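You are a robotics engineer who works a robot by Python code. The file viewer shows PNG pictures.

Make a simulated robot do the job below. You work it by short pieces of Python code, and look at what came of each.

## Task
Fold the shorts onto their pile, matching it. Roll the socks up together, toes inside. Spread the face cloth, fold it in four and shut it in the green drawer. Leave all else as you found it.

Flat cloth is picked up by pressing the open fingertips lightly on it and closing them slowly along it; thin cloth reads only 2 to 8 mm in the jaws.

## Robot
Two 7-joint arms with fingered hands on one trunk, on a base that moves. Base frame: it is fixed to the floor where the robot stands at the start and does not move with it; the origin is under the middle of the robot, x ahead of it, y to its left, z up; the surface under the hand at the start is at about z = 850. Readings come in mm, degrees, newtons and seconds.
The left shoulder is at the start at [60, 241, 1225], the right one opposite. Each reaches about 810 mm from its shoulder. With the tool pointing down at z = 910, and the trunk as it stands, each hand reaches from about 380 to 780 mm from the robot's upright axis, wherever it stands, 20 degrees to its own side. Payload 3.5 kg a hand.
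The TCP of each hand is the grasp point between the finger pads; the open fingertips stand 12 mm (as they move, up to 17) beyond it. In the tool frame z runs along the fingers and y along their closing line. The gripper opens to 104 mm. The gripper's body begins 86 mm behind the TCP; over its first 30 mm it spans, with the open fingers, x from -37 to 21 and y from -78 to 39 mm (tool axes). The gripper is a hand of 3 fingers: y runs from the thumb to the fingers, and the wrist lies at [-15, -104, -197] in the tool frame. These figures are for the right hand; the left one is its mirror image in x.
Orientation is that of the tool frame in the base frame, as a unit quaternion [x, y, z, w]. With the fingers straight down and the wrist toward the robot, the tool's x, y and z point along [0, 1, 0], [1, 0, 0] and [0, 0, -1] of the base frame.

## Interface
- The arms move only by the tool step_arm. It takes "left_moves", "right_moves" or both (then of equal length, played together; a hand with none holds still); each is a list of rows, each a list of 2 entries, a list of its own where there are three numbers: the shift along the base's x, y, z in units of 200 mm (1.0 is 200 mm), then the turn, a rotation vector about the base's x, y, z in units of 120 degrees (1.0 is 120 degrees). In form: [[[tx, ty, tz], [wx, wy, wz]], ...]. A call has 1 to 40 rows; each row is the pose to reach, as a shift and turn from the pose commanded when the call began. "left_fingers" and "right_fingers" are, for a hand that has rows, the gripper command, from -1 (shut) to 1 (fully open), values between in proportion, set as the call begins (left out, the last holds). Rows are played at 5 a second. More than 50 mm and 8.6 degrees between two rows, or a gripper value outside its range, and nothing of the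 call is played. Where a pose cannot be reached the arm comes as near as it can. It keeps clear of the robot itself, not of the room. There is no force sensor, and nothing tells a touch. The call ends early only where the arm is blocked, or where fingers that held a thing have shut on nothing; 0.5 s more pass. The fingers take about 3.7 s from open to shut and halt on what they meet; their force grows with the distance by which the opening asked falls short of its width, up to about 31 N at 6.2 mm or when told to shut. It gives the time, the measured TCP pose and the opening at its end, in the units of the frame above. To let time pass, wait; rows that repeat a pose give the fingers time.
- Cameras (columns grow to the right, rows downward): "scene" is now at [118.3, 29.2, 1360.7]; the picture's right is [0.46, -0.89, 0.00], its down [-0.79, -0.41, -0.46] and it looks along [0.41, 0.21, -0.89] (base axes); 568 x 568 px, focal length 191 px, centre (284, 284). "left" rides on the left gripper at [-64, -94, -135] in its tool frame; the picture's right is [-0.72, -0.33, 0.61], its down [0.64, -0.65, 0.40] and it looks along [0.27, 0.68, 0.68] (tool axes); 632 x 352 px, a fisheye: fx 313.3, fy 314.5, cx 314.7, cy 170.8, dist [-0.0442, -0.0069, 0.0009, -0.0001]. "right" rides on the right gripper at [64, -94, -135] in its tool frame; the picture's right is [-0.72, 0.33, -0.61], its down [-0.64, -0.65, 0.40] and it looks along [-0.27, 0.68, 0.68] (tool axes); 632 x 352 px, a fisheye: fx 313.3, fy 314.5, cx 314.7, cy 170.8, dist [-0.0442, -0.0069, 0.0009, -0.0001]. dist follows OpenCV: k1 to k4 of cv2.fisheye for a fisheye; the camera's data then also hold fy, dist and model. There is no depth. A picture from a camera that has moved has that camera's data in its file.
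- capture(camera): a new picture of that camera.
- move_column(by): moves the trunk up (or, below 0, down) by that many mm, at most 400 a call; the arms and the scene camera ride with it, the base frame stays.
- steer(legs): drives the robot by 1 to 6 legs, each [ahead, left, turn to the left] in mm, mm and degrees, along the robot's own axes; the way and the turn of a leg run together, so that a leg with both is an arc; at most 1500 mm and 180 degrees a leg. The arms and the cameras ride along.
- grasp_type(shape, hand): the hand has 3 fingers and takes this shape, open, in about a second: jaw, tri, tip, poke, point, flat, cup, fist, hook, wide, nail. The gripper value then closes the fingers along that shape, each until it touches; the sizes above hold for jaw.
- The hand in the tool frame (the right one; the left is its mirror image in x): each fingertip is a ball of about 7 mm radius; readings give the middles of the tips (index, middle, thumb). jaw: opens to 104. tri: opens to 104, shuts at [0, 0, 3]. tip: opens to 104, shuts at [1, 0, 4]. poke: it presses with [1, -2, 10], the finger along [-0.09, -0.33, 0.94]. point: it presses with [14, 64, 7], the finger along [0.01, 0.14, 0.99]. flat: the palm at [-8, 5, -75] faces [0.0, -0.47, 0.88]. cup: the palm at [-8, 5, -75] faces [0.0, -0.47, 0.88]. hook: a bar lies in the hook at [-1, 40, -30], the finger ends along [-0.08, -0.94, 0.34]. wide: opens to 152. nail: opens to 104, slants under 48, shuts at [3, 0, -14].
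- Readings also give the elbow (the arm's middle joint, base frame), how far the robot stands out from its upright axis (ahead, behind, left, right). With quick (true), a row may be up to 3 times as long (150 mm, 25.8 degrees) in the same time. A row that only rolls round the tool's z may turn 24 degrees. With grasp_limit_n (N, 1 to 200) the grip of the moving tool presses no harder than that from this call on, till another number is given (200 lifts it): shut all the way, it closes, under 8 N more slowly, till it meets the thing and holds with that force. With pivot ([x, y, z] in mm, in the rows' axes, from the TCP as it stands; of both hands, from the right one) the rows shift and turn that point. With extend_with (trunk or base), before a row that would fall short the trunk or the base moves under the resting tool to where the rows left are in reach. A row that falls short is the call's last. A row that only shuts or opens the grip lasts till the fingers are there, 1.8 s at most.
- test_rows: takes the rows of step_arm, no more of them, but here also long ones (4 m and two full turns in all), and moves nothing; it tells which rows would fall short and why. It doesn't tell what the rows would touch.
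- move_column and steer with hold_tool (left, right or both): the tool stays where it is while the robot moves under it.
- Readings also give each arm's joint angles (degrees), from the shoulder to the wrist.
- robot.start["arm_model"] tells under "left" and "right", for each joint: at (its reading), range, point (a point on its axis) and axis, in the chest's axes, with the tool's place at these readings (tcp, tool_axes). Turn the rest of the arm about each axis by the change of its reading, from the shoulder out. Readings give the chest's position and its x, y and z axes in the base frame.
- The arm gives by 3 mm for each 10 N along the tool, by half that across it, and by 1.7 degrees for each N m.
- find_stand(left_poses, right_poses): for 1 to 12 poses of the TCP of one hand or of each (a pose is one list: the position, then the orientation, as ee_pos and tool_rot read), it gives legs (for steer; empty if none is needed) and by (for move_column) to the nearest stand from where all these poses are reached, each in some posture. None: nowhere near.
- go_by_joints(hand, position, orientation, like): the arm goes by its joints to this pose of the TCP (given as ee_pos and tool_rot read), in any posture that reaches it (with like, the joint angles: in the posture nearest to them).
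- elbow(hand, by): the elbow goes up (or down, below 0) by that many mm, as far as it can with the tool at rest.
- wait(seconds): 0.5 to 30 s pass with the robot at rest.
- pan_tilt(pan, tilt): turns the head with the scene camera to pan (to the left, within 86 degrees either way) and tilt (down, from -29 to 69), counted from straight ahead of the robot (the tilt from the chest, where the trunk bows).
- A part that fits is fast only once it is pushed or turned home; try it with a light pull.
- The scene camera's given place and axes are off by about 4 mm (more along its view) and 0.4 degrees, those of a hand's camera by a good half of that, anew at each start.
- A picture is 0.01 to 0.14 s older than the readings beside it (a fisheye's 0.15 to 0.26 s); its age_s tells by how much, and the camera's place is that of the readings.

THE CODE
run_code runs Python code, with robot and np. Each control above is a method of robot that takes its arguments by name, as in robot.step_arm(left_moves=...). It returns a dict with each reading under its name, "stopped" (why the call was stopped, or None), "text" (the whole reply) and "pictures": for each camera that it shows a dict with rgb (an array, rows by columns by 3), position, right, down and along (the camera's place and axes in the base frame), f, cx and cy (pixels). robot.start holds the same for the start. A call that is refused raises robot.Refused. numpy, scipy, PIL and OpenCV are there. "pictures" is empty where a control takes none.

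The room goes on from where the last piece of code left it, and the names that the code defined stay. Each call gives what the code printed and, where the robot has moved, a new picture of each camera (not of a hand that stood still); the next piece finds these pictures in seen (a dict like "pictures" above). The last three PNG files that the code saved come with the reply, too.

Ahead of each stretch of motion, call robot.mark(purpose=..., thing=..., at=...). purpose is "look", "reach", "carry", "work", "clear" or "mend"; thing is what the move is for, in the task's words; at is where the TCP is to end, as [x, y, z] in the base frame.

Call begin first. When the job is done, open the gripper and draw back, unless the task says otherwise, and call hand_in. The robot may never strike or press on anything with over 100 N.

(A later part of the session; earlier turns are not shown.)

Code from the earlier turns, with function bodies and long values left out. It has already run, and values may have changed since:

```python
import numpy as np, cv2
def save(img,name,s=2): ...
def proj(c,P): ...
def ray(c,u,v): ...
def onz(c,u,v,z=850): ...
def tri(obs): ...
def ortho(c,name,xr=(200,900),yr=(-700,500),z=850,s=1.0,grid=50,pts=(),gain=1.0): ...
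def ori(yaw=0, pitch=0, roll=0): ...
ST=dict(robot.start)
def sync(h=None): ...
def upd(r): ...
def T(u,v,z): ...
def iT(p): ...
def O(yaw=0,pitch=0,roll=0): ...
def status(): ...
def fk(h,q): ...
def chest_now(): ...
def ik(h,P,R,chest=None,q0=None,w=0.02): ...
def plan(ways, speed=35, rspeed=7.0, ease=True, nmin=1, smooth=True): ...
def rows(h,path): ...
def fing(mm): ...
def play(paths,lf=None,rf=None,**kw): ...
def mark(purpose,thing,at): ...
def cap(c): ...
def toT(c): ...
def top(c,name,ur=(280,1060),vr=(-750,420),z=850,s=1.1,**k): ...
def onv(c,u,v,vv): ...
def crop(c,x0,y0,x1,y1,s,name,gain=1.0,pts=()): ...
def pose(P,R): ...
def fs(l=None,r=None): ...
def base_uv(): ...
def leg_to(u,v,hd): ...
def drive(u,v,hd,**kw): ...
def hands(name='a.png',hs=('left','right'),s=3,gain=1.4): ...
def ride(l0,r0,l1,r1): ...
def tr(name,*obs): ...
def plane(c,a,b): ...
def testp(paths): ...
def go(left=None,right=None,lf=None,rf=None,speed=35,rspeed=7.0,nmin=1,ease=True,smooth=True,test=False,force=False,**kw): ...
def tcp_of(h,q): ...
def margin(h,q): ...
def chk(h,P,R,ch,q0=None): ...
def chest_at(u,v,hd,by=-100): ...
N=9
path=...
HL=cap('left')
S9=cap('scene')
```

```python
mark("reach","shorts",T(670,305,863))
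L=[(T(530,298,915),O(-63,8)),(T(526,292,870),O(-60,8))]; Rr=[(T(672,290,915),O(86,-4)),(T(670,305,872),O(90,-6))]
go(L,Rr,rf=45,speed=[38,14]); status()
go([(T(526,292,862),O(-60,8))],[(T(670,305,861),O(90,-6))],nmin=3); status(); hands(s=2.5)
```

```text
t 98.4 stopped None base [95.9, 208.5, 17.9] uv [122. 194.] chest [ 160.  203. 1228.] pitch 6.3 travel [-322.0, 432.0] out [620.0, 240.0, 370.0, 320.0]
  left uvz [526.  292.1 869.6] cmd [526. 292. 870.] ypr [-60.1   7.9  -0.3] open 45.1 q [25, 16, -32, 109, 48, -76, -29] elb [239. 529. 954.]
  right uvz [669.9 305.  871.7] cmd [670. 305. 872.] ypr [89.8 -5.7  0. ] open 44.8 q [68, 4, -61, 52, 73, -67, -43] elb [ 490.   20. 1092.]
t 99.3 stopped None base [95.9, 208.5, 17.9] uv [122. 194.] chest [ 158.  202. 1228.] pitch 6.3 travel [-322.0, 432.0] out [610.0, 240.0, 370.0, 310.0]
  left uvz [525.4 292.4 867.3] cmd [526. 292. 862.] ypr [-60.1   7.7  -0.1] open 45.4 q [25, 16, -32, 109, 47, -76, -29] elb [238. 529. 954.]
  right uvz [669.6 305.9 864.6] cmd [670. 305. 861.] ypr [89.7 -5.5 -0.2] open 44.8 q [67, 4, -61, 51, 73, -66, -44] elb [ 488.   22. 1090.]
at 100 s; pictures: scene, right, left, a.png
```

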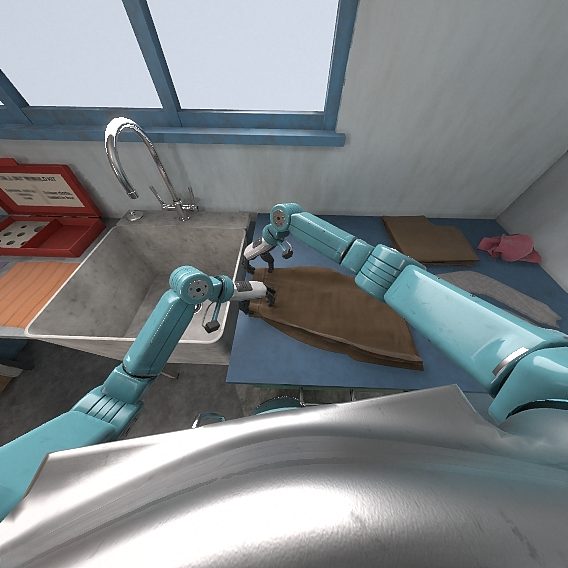

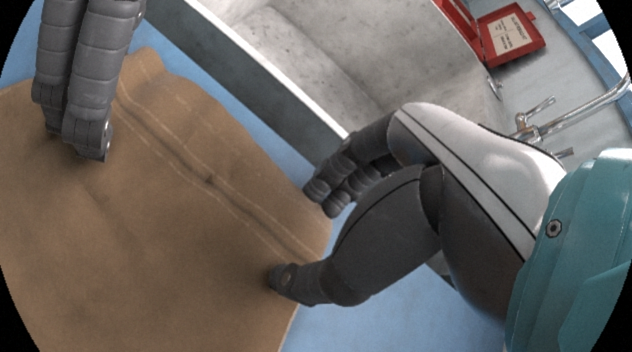

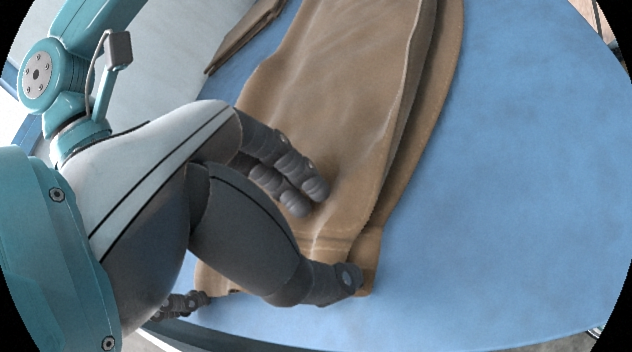

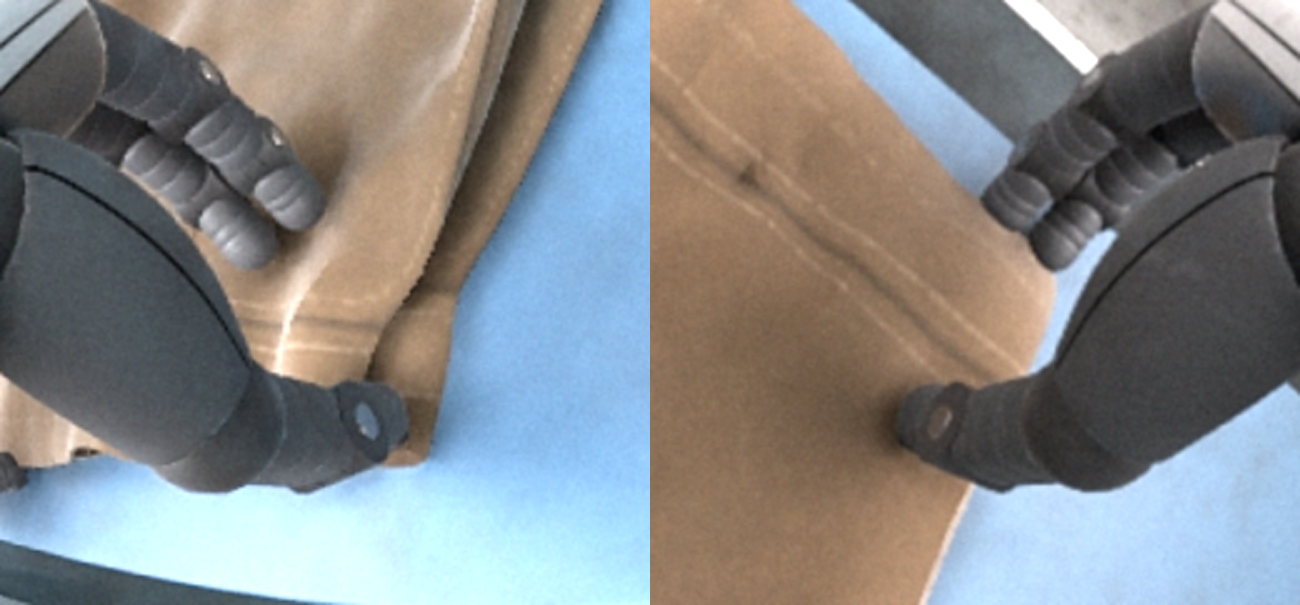

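```python
def lerp(a,b,s): return np.asarray(a,float)+(np.asarray(b,float)-np.asarray(a,float))*s
ss=[min(1,(i+1)/8) for i in range(12)]
pl=[(T(*lerp((526,292,863),(536,275,863),s)),O(-60,7+15*s*s)) for s in ss]
pr=[(T(*lerp((670,305,862),(670,292,860.5),s)),O(90,-6-9*s*s)) for s in ss]
play({'left':pl,'right':pr},lf=0,rf=0); status(); print(ST['left_fingertips'],ST['right_fingertips']); hands('b.png',s=2.5)
mark("work","shorts",T(670,-160,885))
go([(T(536,273,885),O(-60,20)),(T(534,260,925),O(-62,14))],[(T(670,290,880),O(90,-14)),(T(671,276,922),O(90,-12))],speed=16); status(); hands(s=2.5)
```

```text
t 102.4 stopped None base [95.9, 208.5, 17.9] uv [122. 194.] chest [ 158.  203. 1228.] pitch 6.3 travel [-322.0, 432.0] out [620.0, 240.0, 380.0, 300.0]
  left uvz [535.5 276.  867.6] cmd [536. 275. 863.] ypr [-59.8  22.2   0.1] open 0.0 q [19, 16, -28, 107, 57, -61, -40] elb [209. 527. 944.]
  right uvz [669.3 292.2 864.1] cmd [670.  292.  860.5] ypr [ 89.9 -15.   -0.2] open 0.0 q [71, 1, -65, 47, 69, -72, -42] elb [ 492.   41. 1105.]
[[-5.6, 3.7, 3.3], [11.5, 5.3, 4.6], [1.2, -9.5, 3.2]] [[6.1, 2.5, 3.8], [-11.1, 1.5, 4.0], [0.2, -13.8, 2.5]]
t 104.1 stopped None base [95.9, 208.5, 17.9] uv [122. 194.] chest [ 160.  203. 1227.] pitch 6.4 travel [-322.0, 432.0] out [620.0, 240.0, 360.0, 340.0]
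  left uvz [533.8 260.1 925.3] cmd [534. 260. 925.] ypr [-61.8  14.1  -0.2] open 0.0 q [29, 12, -32, 113, 50, -78, -25] elb [261. 517. 959.]
  right uvz [671.3 276.1 922.4] cmd [671. 276. 922.] ypr [ 89.9 -12.3  -0.2] open 0.0 q [74, 8, -64, 60, 73, -76, -36] elb [ 505.    2. 1120.]
at 104 s; pictures: scene, right, left, b.png, a.png
```

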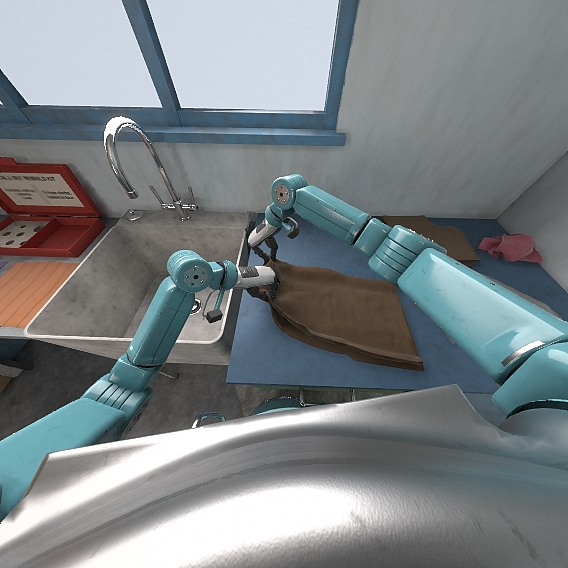

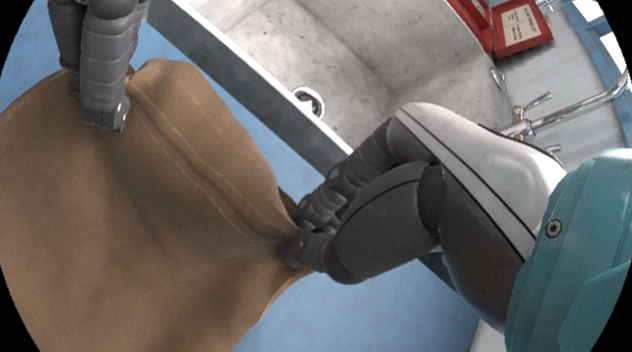

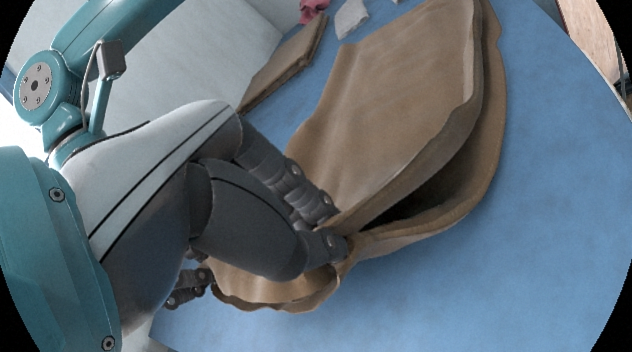

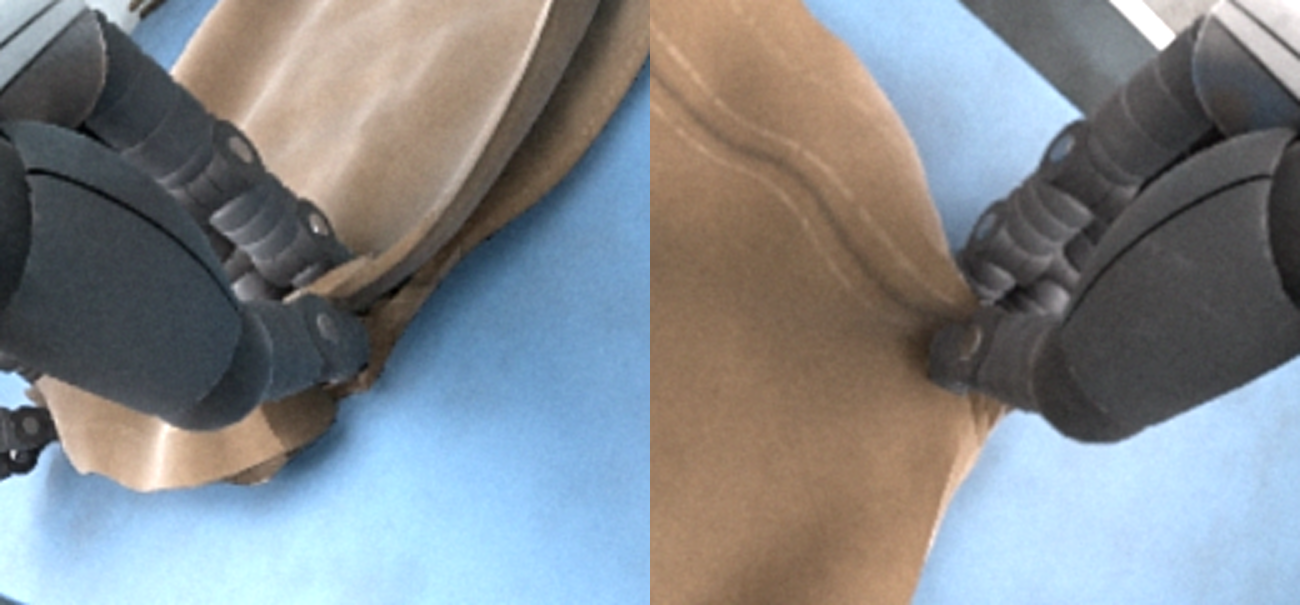

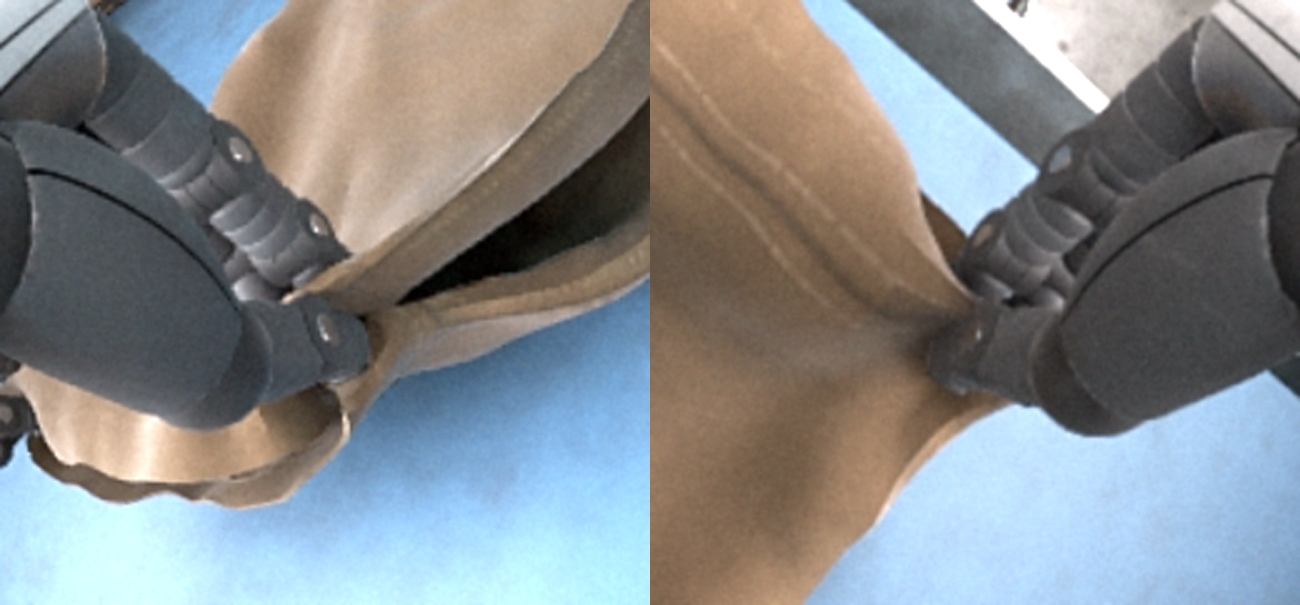

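```python
go([(T(529,185,1022),O(-80,0))],[(T(673,195,1028),O(90,2))],speed=24); status()
u,v,hd=base_uv(); drive(u,v-235,hd)
S9=cap('scene'); crop(S9,100,180,400,400,4,'c.png',1.5)
```

```text
t 106.1 stopped None base [95.9, 208.5, 17.9] uv [122. 194.] chest [ 160.  202. 1228.] pitch 6.3 travel [-322.0, 432.0] out [590.0, 240.0, 310.0, 440.0]
  left uvz [ 529.1  184.8 1022.1] cmd [ 529.  185. 1022.] ypr [-80.1  -0.1   0.1] open 0.0 q [62, 4, -51, 99, 66, -90, -15] elb [ 393.  487. 1072.]
  right uvz [ 672.3  194.5 1028. ] cmd [ 673.  195. 1028.] ypr [89.8  1.8 -0.1] open 0.0 q [72, 28, -50, 81, 86, -81, -36] elb [ 501. -103. 1130.]
leg [ -42.4 -231.1    0. ]
t 107.9 stopped None base [123.6, -25.0, 18.0] uv [119. -41.] chest [ 161.  -35. 1228.] pitch 6.3 travel [-322.0, 432.0] out [590.0, 240.0, 310.0, 440.0]
  left uvz [ 530.3  -52.8 1022. ] cmd [ 530.3  -52.8 1022. ] ypr [-80.3  -0.2   0.1] open 0.0 q [62, 4, -51, 99, 66, -90, -15] elb [ 394.  252. 1072.]
  right uvz [ 673.3  -43.2 1027.6] cmd [ 673.3  -43.2 1027.6] ypr [89.7  2.2 -0. ] open 0.0 q [72, 28, -50, 81, 87, -81, -36] elb [ 501. -340. 1129.]
at 108 s; pictures: scene, right, left, c.png
```

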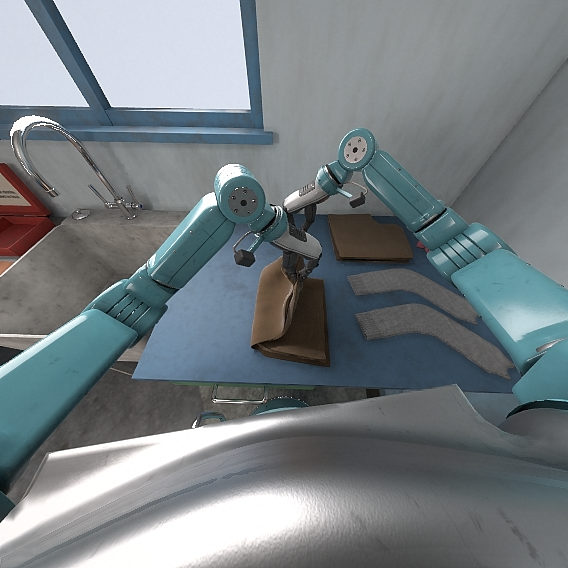

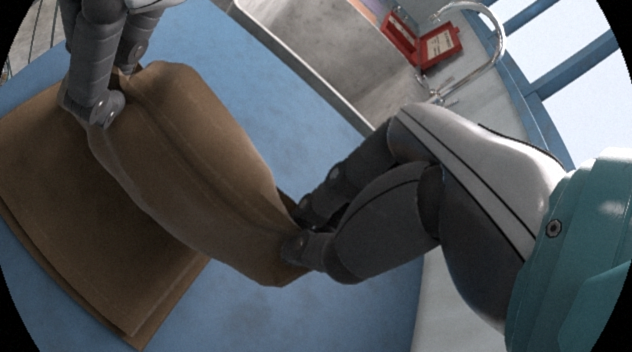

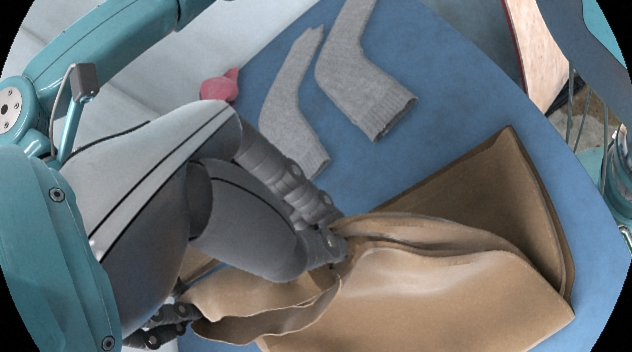

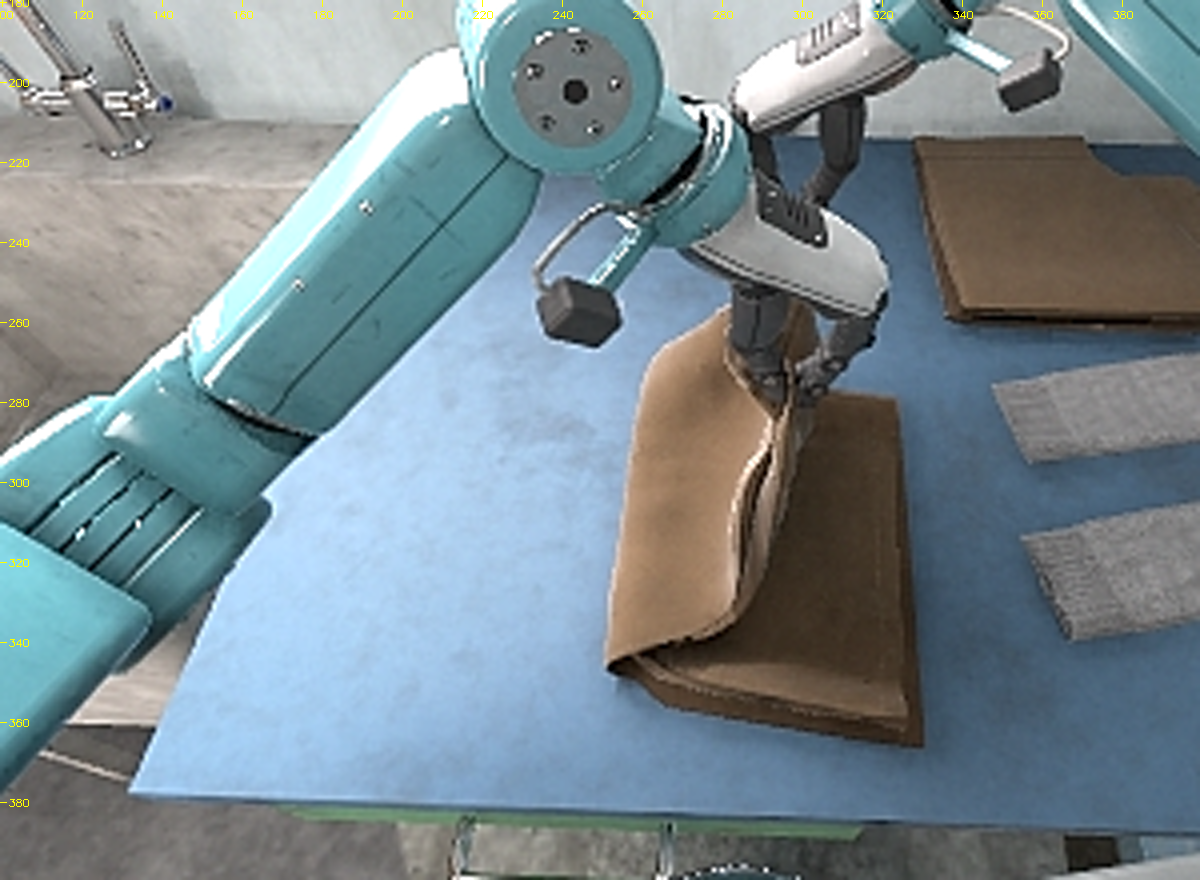

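```python
go([(T(529,-120,960),O(-90,-8)),(T(529,-150,893),O(-100,-14))],[(T(673,-125,962),O(90,16)),(T(673,-162,893),O(90,28))],speed=[24,16]); status()
S9=cap('scene'); top(S9,'a.png',z=870,ur=(300,800),vr=(-350,200),s=2,gain=1.4); hands('b.png',s=2.5)
```

```text
t 111.3 stopped None base [123.6, -24.9, 18.0] uv [119. -41.] chest [ 160.  -32. 1228.] pitch 6.3 travel [-322.0, 432.0] out [550.0, 240.0, 310.0, 490.0]
  left uvz [ 529.  -148.   893.4] cmd [ 529. -150.  893.] ypr [-100.   -13.8   -0.1] open 0.0 q [77, -16, -88, 61, 84, -68, -36] elb [ 419.  147. 1134.]
  right uvz [ 672.2 -159.4  892.6] cmd [ 673. -162.  893.] ypr [90.  27.7 -0.1] open 0.0 q [43, 39, -32, 68, 112, -73, -83] elb [ 417. -411. 1043.]
at 111 s; pictures: scene, right, left, a.png, b.png
```

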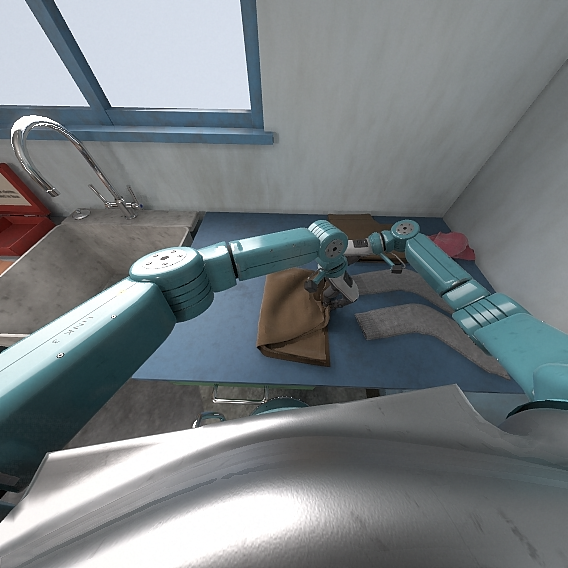

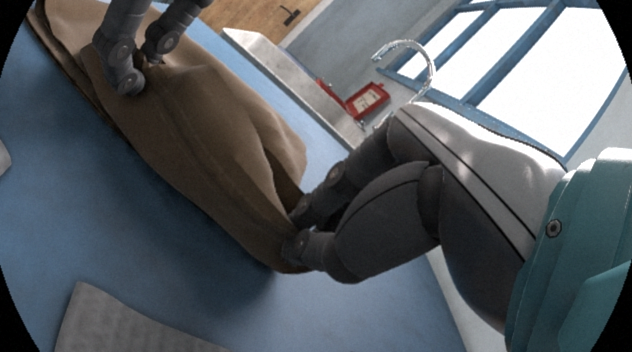

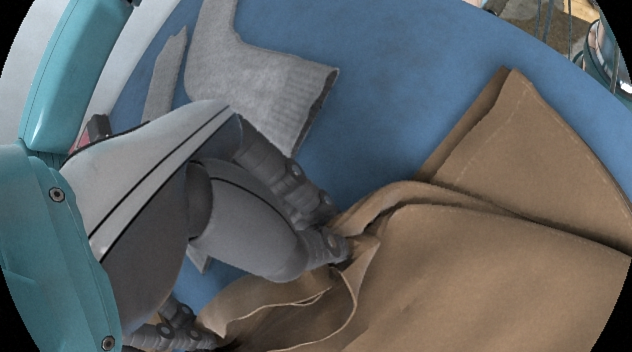

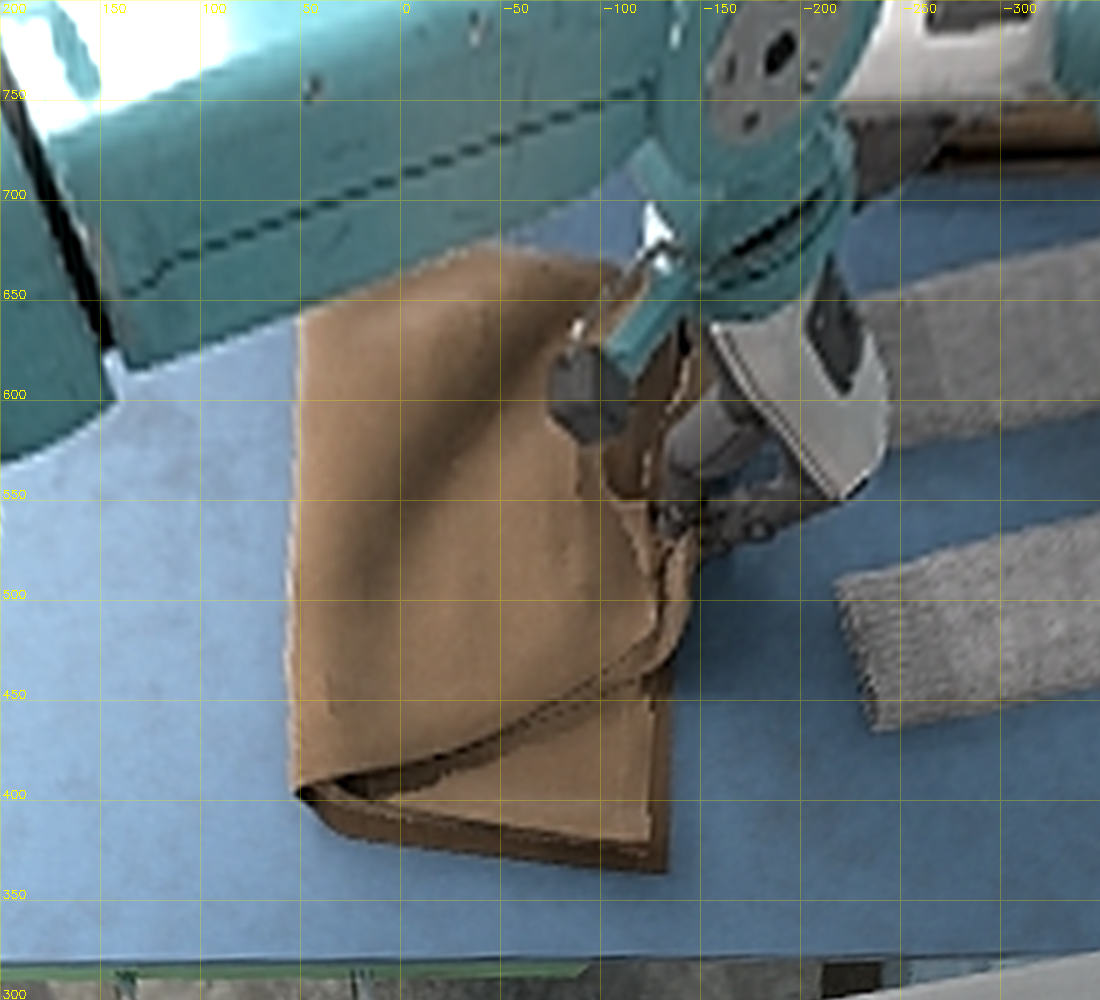

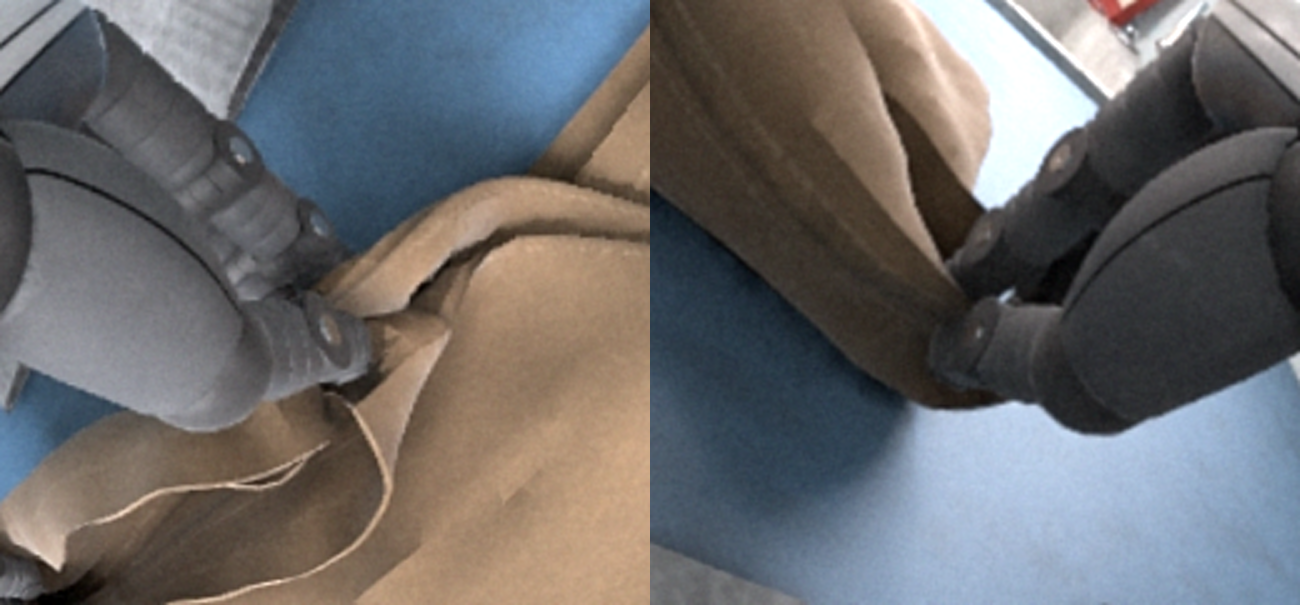

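```python
mark("clear","shorts",T(673,-235,930))
go([(T(532,-148,886),O(-94,10))],[(T(668,-155,886),O(90,-8))],lf=48,rf=48,nmin=9)
hands('c.png',s=2.5)
go([(T(532,-155,880),O(-92,12)),(T(530,-190,876),O(-90,12)),(T(528,-222,872),O(-90,12)),(T(520,-228,930),O(-85,12))],[(T(668,-162,879),O(90,-10)),(T(668,-195,874),O(90,-10)),(T(668,-226,871),O(90,-10)),(T(668,-240,935),O(85,-5))],speed=[8,11,11,25]); status()
S9=cap('scene'); HL=cap('left'); HR=cap('right'); top(S9,'a.png',z=870,ur=(300,800),vr=(-350,200),s=2,gain=1.4)
```

```text
t 116.7 stopped None base [123.6, -24.9, 18.0] uv [119. -41.] chest [ 160.  -33. 1228.] pitch 6.3 travel [-322.0, 432.0] out [550.0, 240.0, 300.0, 540.0]
  left uvz [ 519.4 -225.7  929.7] cmd [ 520. -228.  930.] ypr [-85.   11.9  -0. ] open 47.4 q [75, -10, -90, 74, 82, -41, -17] elb [ 419.  178. 1120.]
  right uvz [ 667.5 -238.1  935.1] cmd [ 668. -240.  935.] ypr [85.  -5.2 -0. ] open 48.0 q [56, 52, -45, 86, 90, -79, -52] elb [ 429. -455. 1110.]
at 117 s; pictures: scene, right, left, c.png, a.png
```

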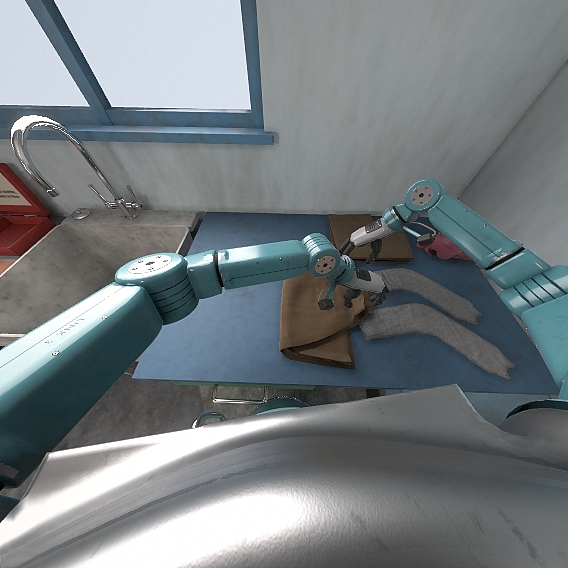

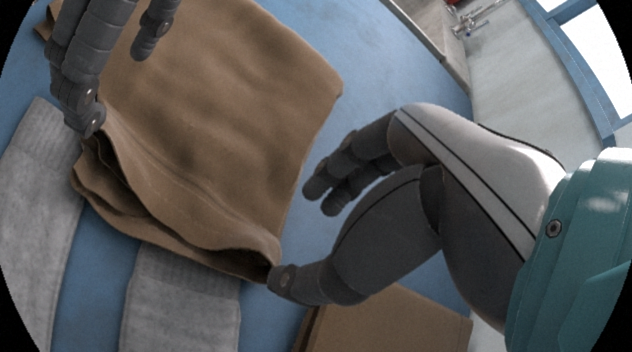

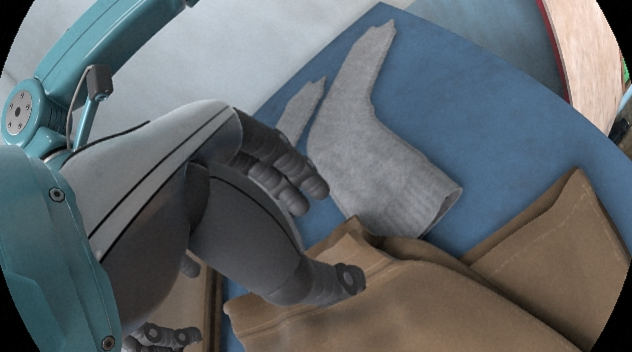

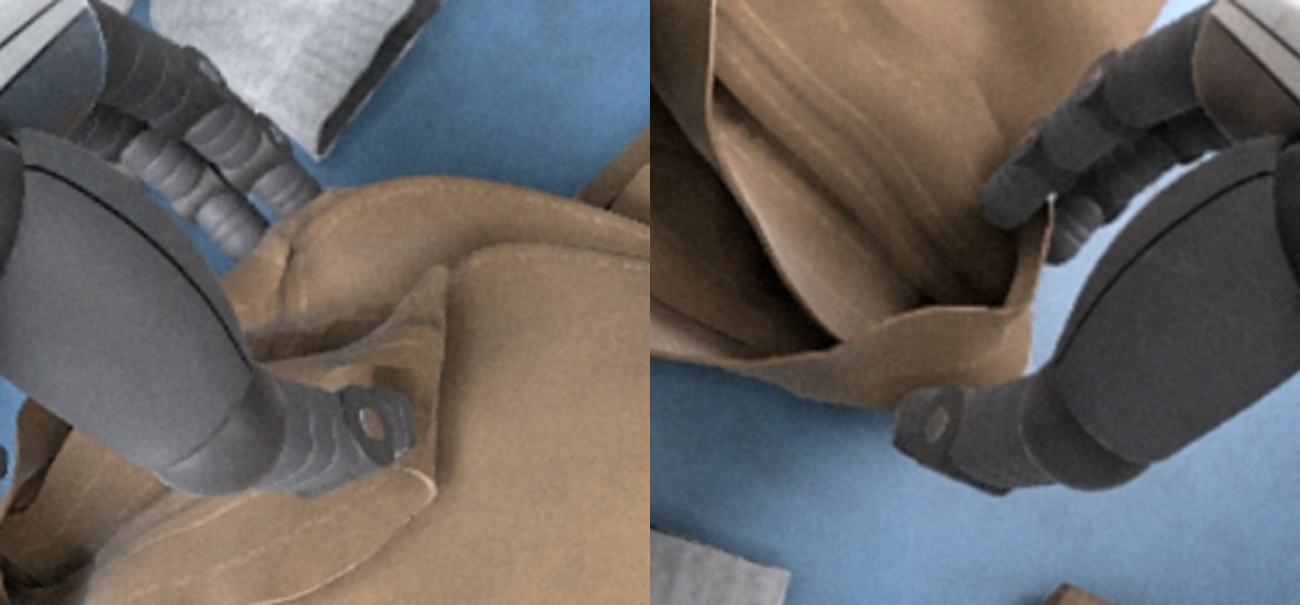

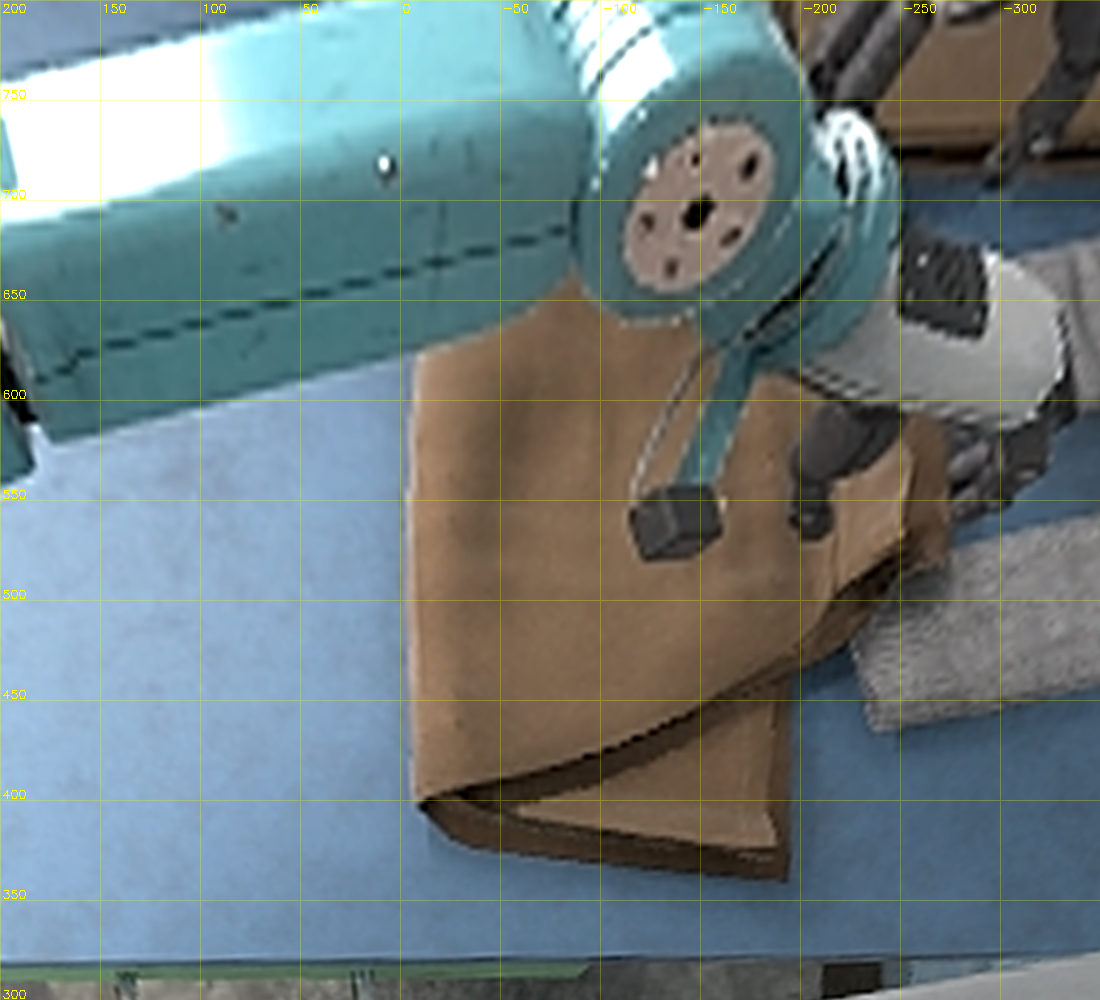

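```python
mark("reach","shorts",T(542,-112,872))
go([(T(540,-118,920),O(-90,3)),(T(542,-112,884),O(-90,1))],[(T(650,-290,965),O(62,0)),(T(640,-300,970),O(52,3))],lf=104,speed=[14,10],nmin=11); status()
go([(T(542,-112,873),O(-90,1))],nmin=3); status()
S9=cap('scene'); HL=cap('left'); HR=cap('right')
```

```text
t 120.4 stopped None base [123.6, -24.9, 18.0] uv [119. -41.] chest [ 160.  -33. 1229.] pitch 6.3 travel [-322.0, 432.0] out [520.0, 240.0, 300.0, 600.0]
  left uvz [ 542.1 -109.9  883.8] cmd [ 542. -112.  884.] ypr [-89.9   1.3  -0.1] open 103.0 q [75, 2, -90, 76, 89, -50, -33] elb [ 418.  239. 1117.]
  right uvz [ 640.  -297.3  970.5] cmd [ 640. -300.  970.] ypr [52.2  2.8  0.1] open 48.0 q [38, 76, -35, 108, 91, -53, -20] elb [ 341. -537. 1163.]
t 121.4 stopped None base [123.6, -24.9, 18.0] uv [119. -41.] chest [ 160.  -32. 1229.] pitch 6.3 travel [-322.0, 432.0] out [520.0, 240.0, 300.0, 600.0]
  left uvz [ 542.3 -110.2  872.9] cmd [ 542. -112.  873.] ypr [-89.9   1.3  -0.1] open 103.0 q [74, 1, -90, 75, 89, -50, -34] elb [ 415.  236. 1111.]
  right uvz [ 640.  -297.3  970.2] cmd [ 640. -300.  970.] ypr [52.3  2.8  0.1] open 48.0 q [38, 76, -35, 108, 91, -53, -21] elb [ 341. -537. 1163.]
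at 121 s; pictures: scene, right, left
```

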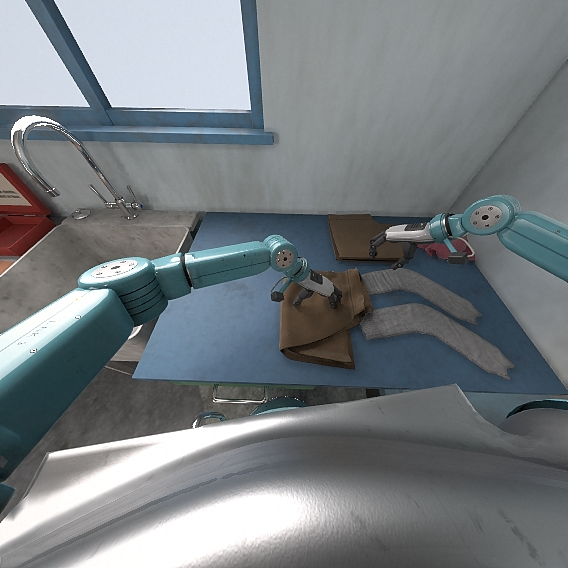

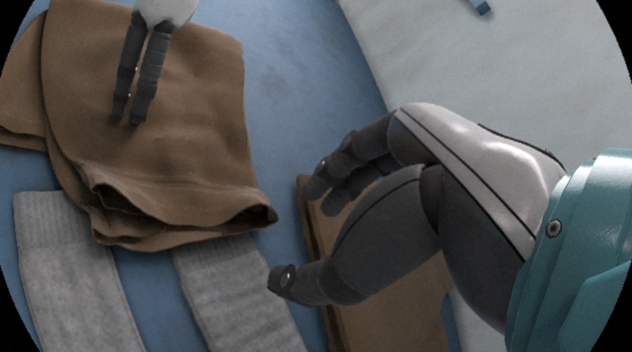

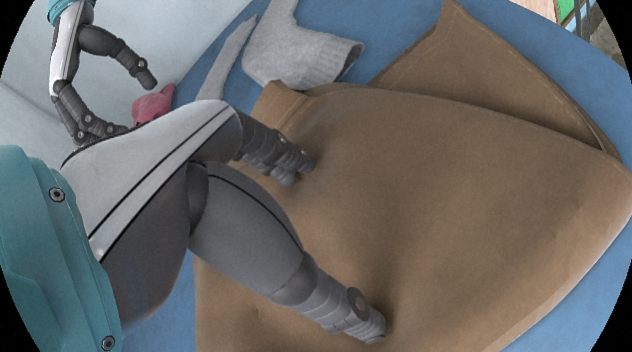

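```python
mark("work","shorts",T(615,20,869))
go([(T(542,-110,868.5),O(-90,1)),(T(555,-60,868.5),O(-80,1)),(T(580,-20,868.5),O(-52,1))],speed=[4,12,12],rspeed=5); status()
S9=cap('scene'); top(S9,'a.png',z=870,ur=(300,850),vr=(-350,300),s=1.8,gain=1.4)
```

```text
t 124.5 stopped None base [123.6, -24.9, 18.0] uv [119. -41.] chest [ 160.  -32. 1228.] pitch 6.3 travel [-322.0, 432.0] out [520.0, 240.0, 360.0, 600.0]
  left uvz [579.7 -17.7 869.6] cmd [580.  -20.  868.5] ypr [-52.    1.4  -0.1] open 92.8 q [73, 18, -91, 93, 55, -47, 20] elb [ 392.  321. 1107.]
  right uvz [ 639.6 -297.9  970.3] cmd [ 640. -300.  970.] ypr [52.3  2.8  0.1] open 48.0 q [38, 76, -35, 108, 91, -53, -21] elb [ 341. -538. 1163.]
at 125 s; pictures: scene, left, a.png
```

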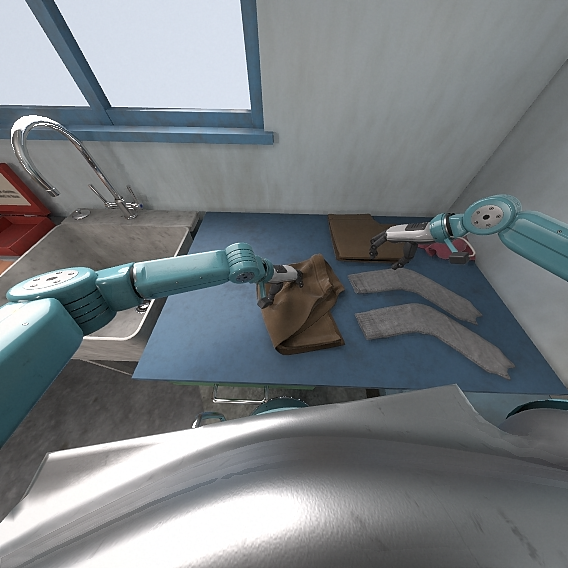

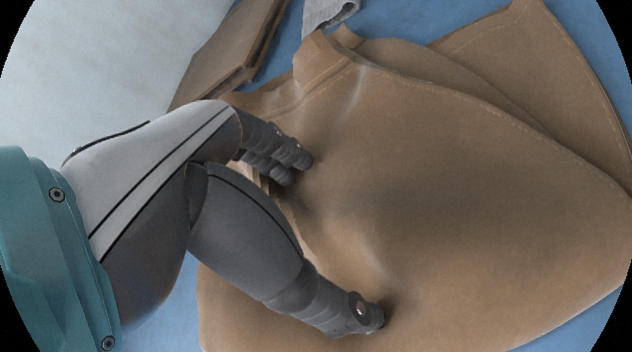

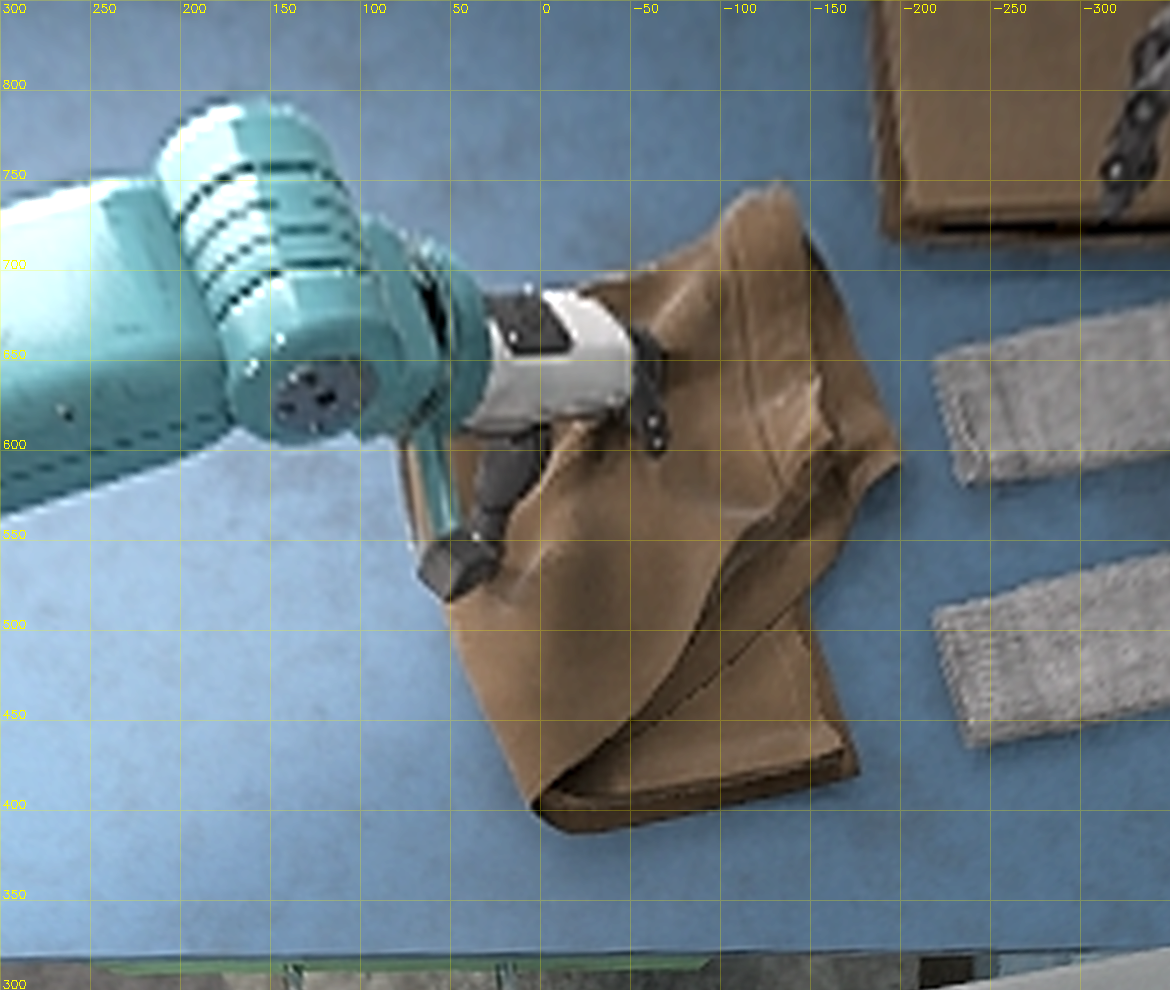

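```python
mark("mend","shorts",T(565,-60,869))
go([(T(565,-62,869),O(-75,1))],speed=8,rspeed=4); status()
S9=cap('scene'); HR=cap('right'); top(S9,'a.png',z=870,ur=(300,850),vr=(-350,300),s=1.8,gain=1.4); save(HR['rgb'][:,:400],'b.png',2.5)
```

```text
t 127.7 stopped None base [123.6, -24.9, 18.0] uv [119. -41.] chest [ 160.  -32. 1228.] pitch 6.4 travel [-322.0, 432.0] out [520.0, 240.0, 330.0, 600.0]
  left uvz [564.9 -60.  870. ] cmd [565. -62. 869.] ypr [-74.9   1.1   0.2] open 90.2 q [76, 10, -93, 84, 79, -44, -14] elb [ 410.  284. 1118.]
  right uvz [ 639.8 -297.8  970.2] cmd [ 640. -300.  970.] ypr [52.3  2.8  0.1] open 48.0 q [38, 76, -35, 108, 91, -53, -21] elb [ 341. -538. 1163.]
at 129 s; pictures: scene, left, a.png, b.png
```

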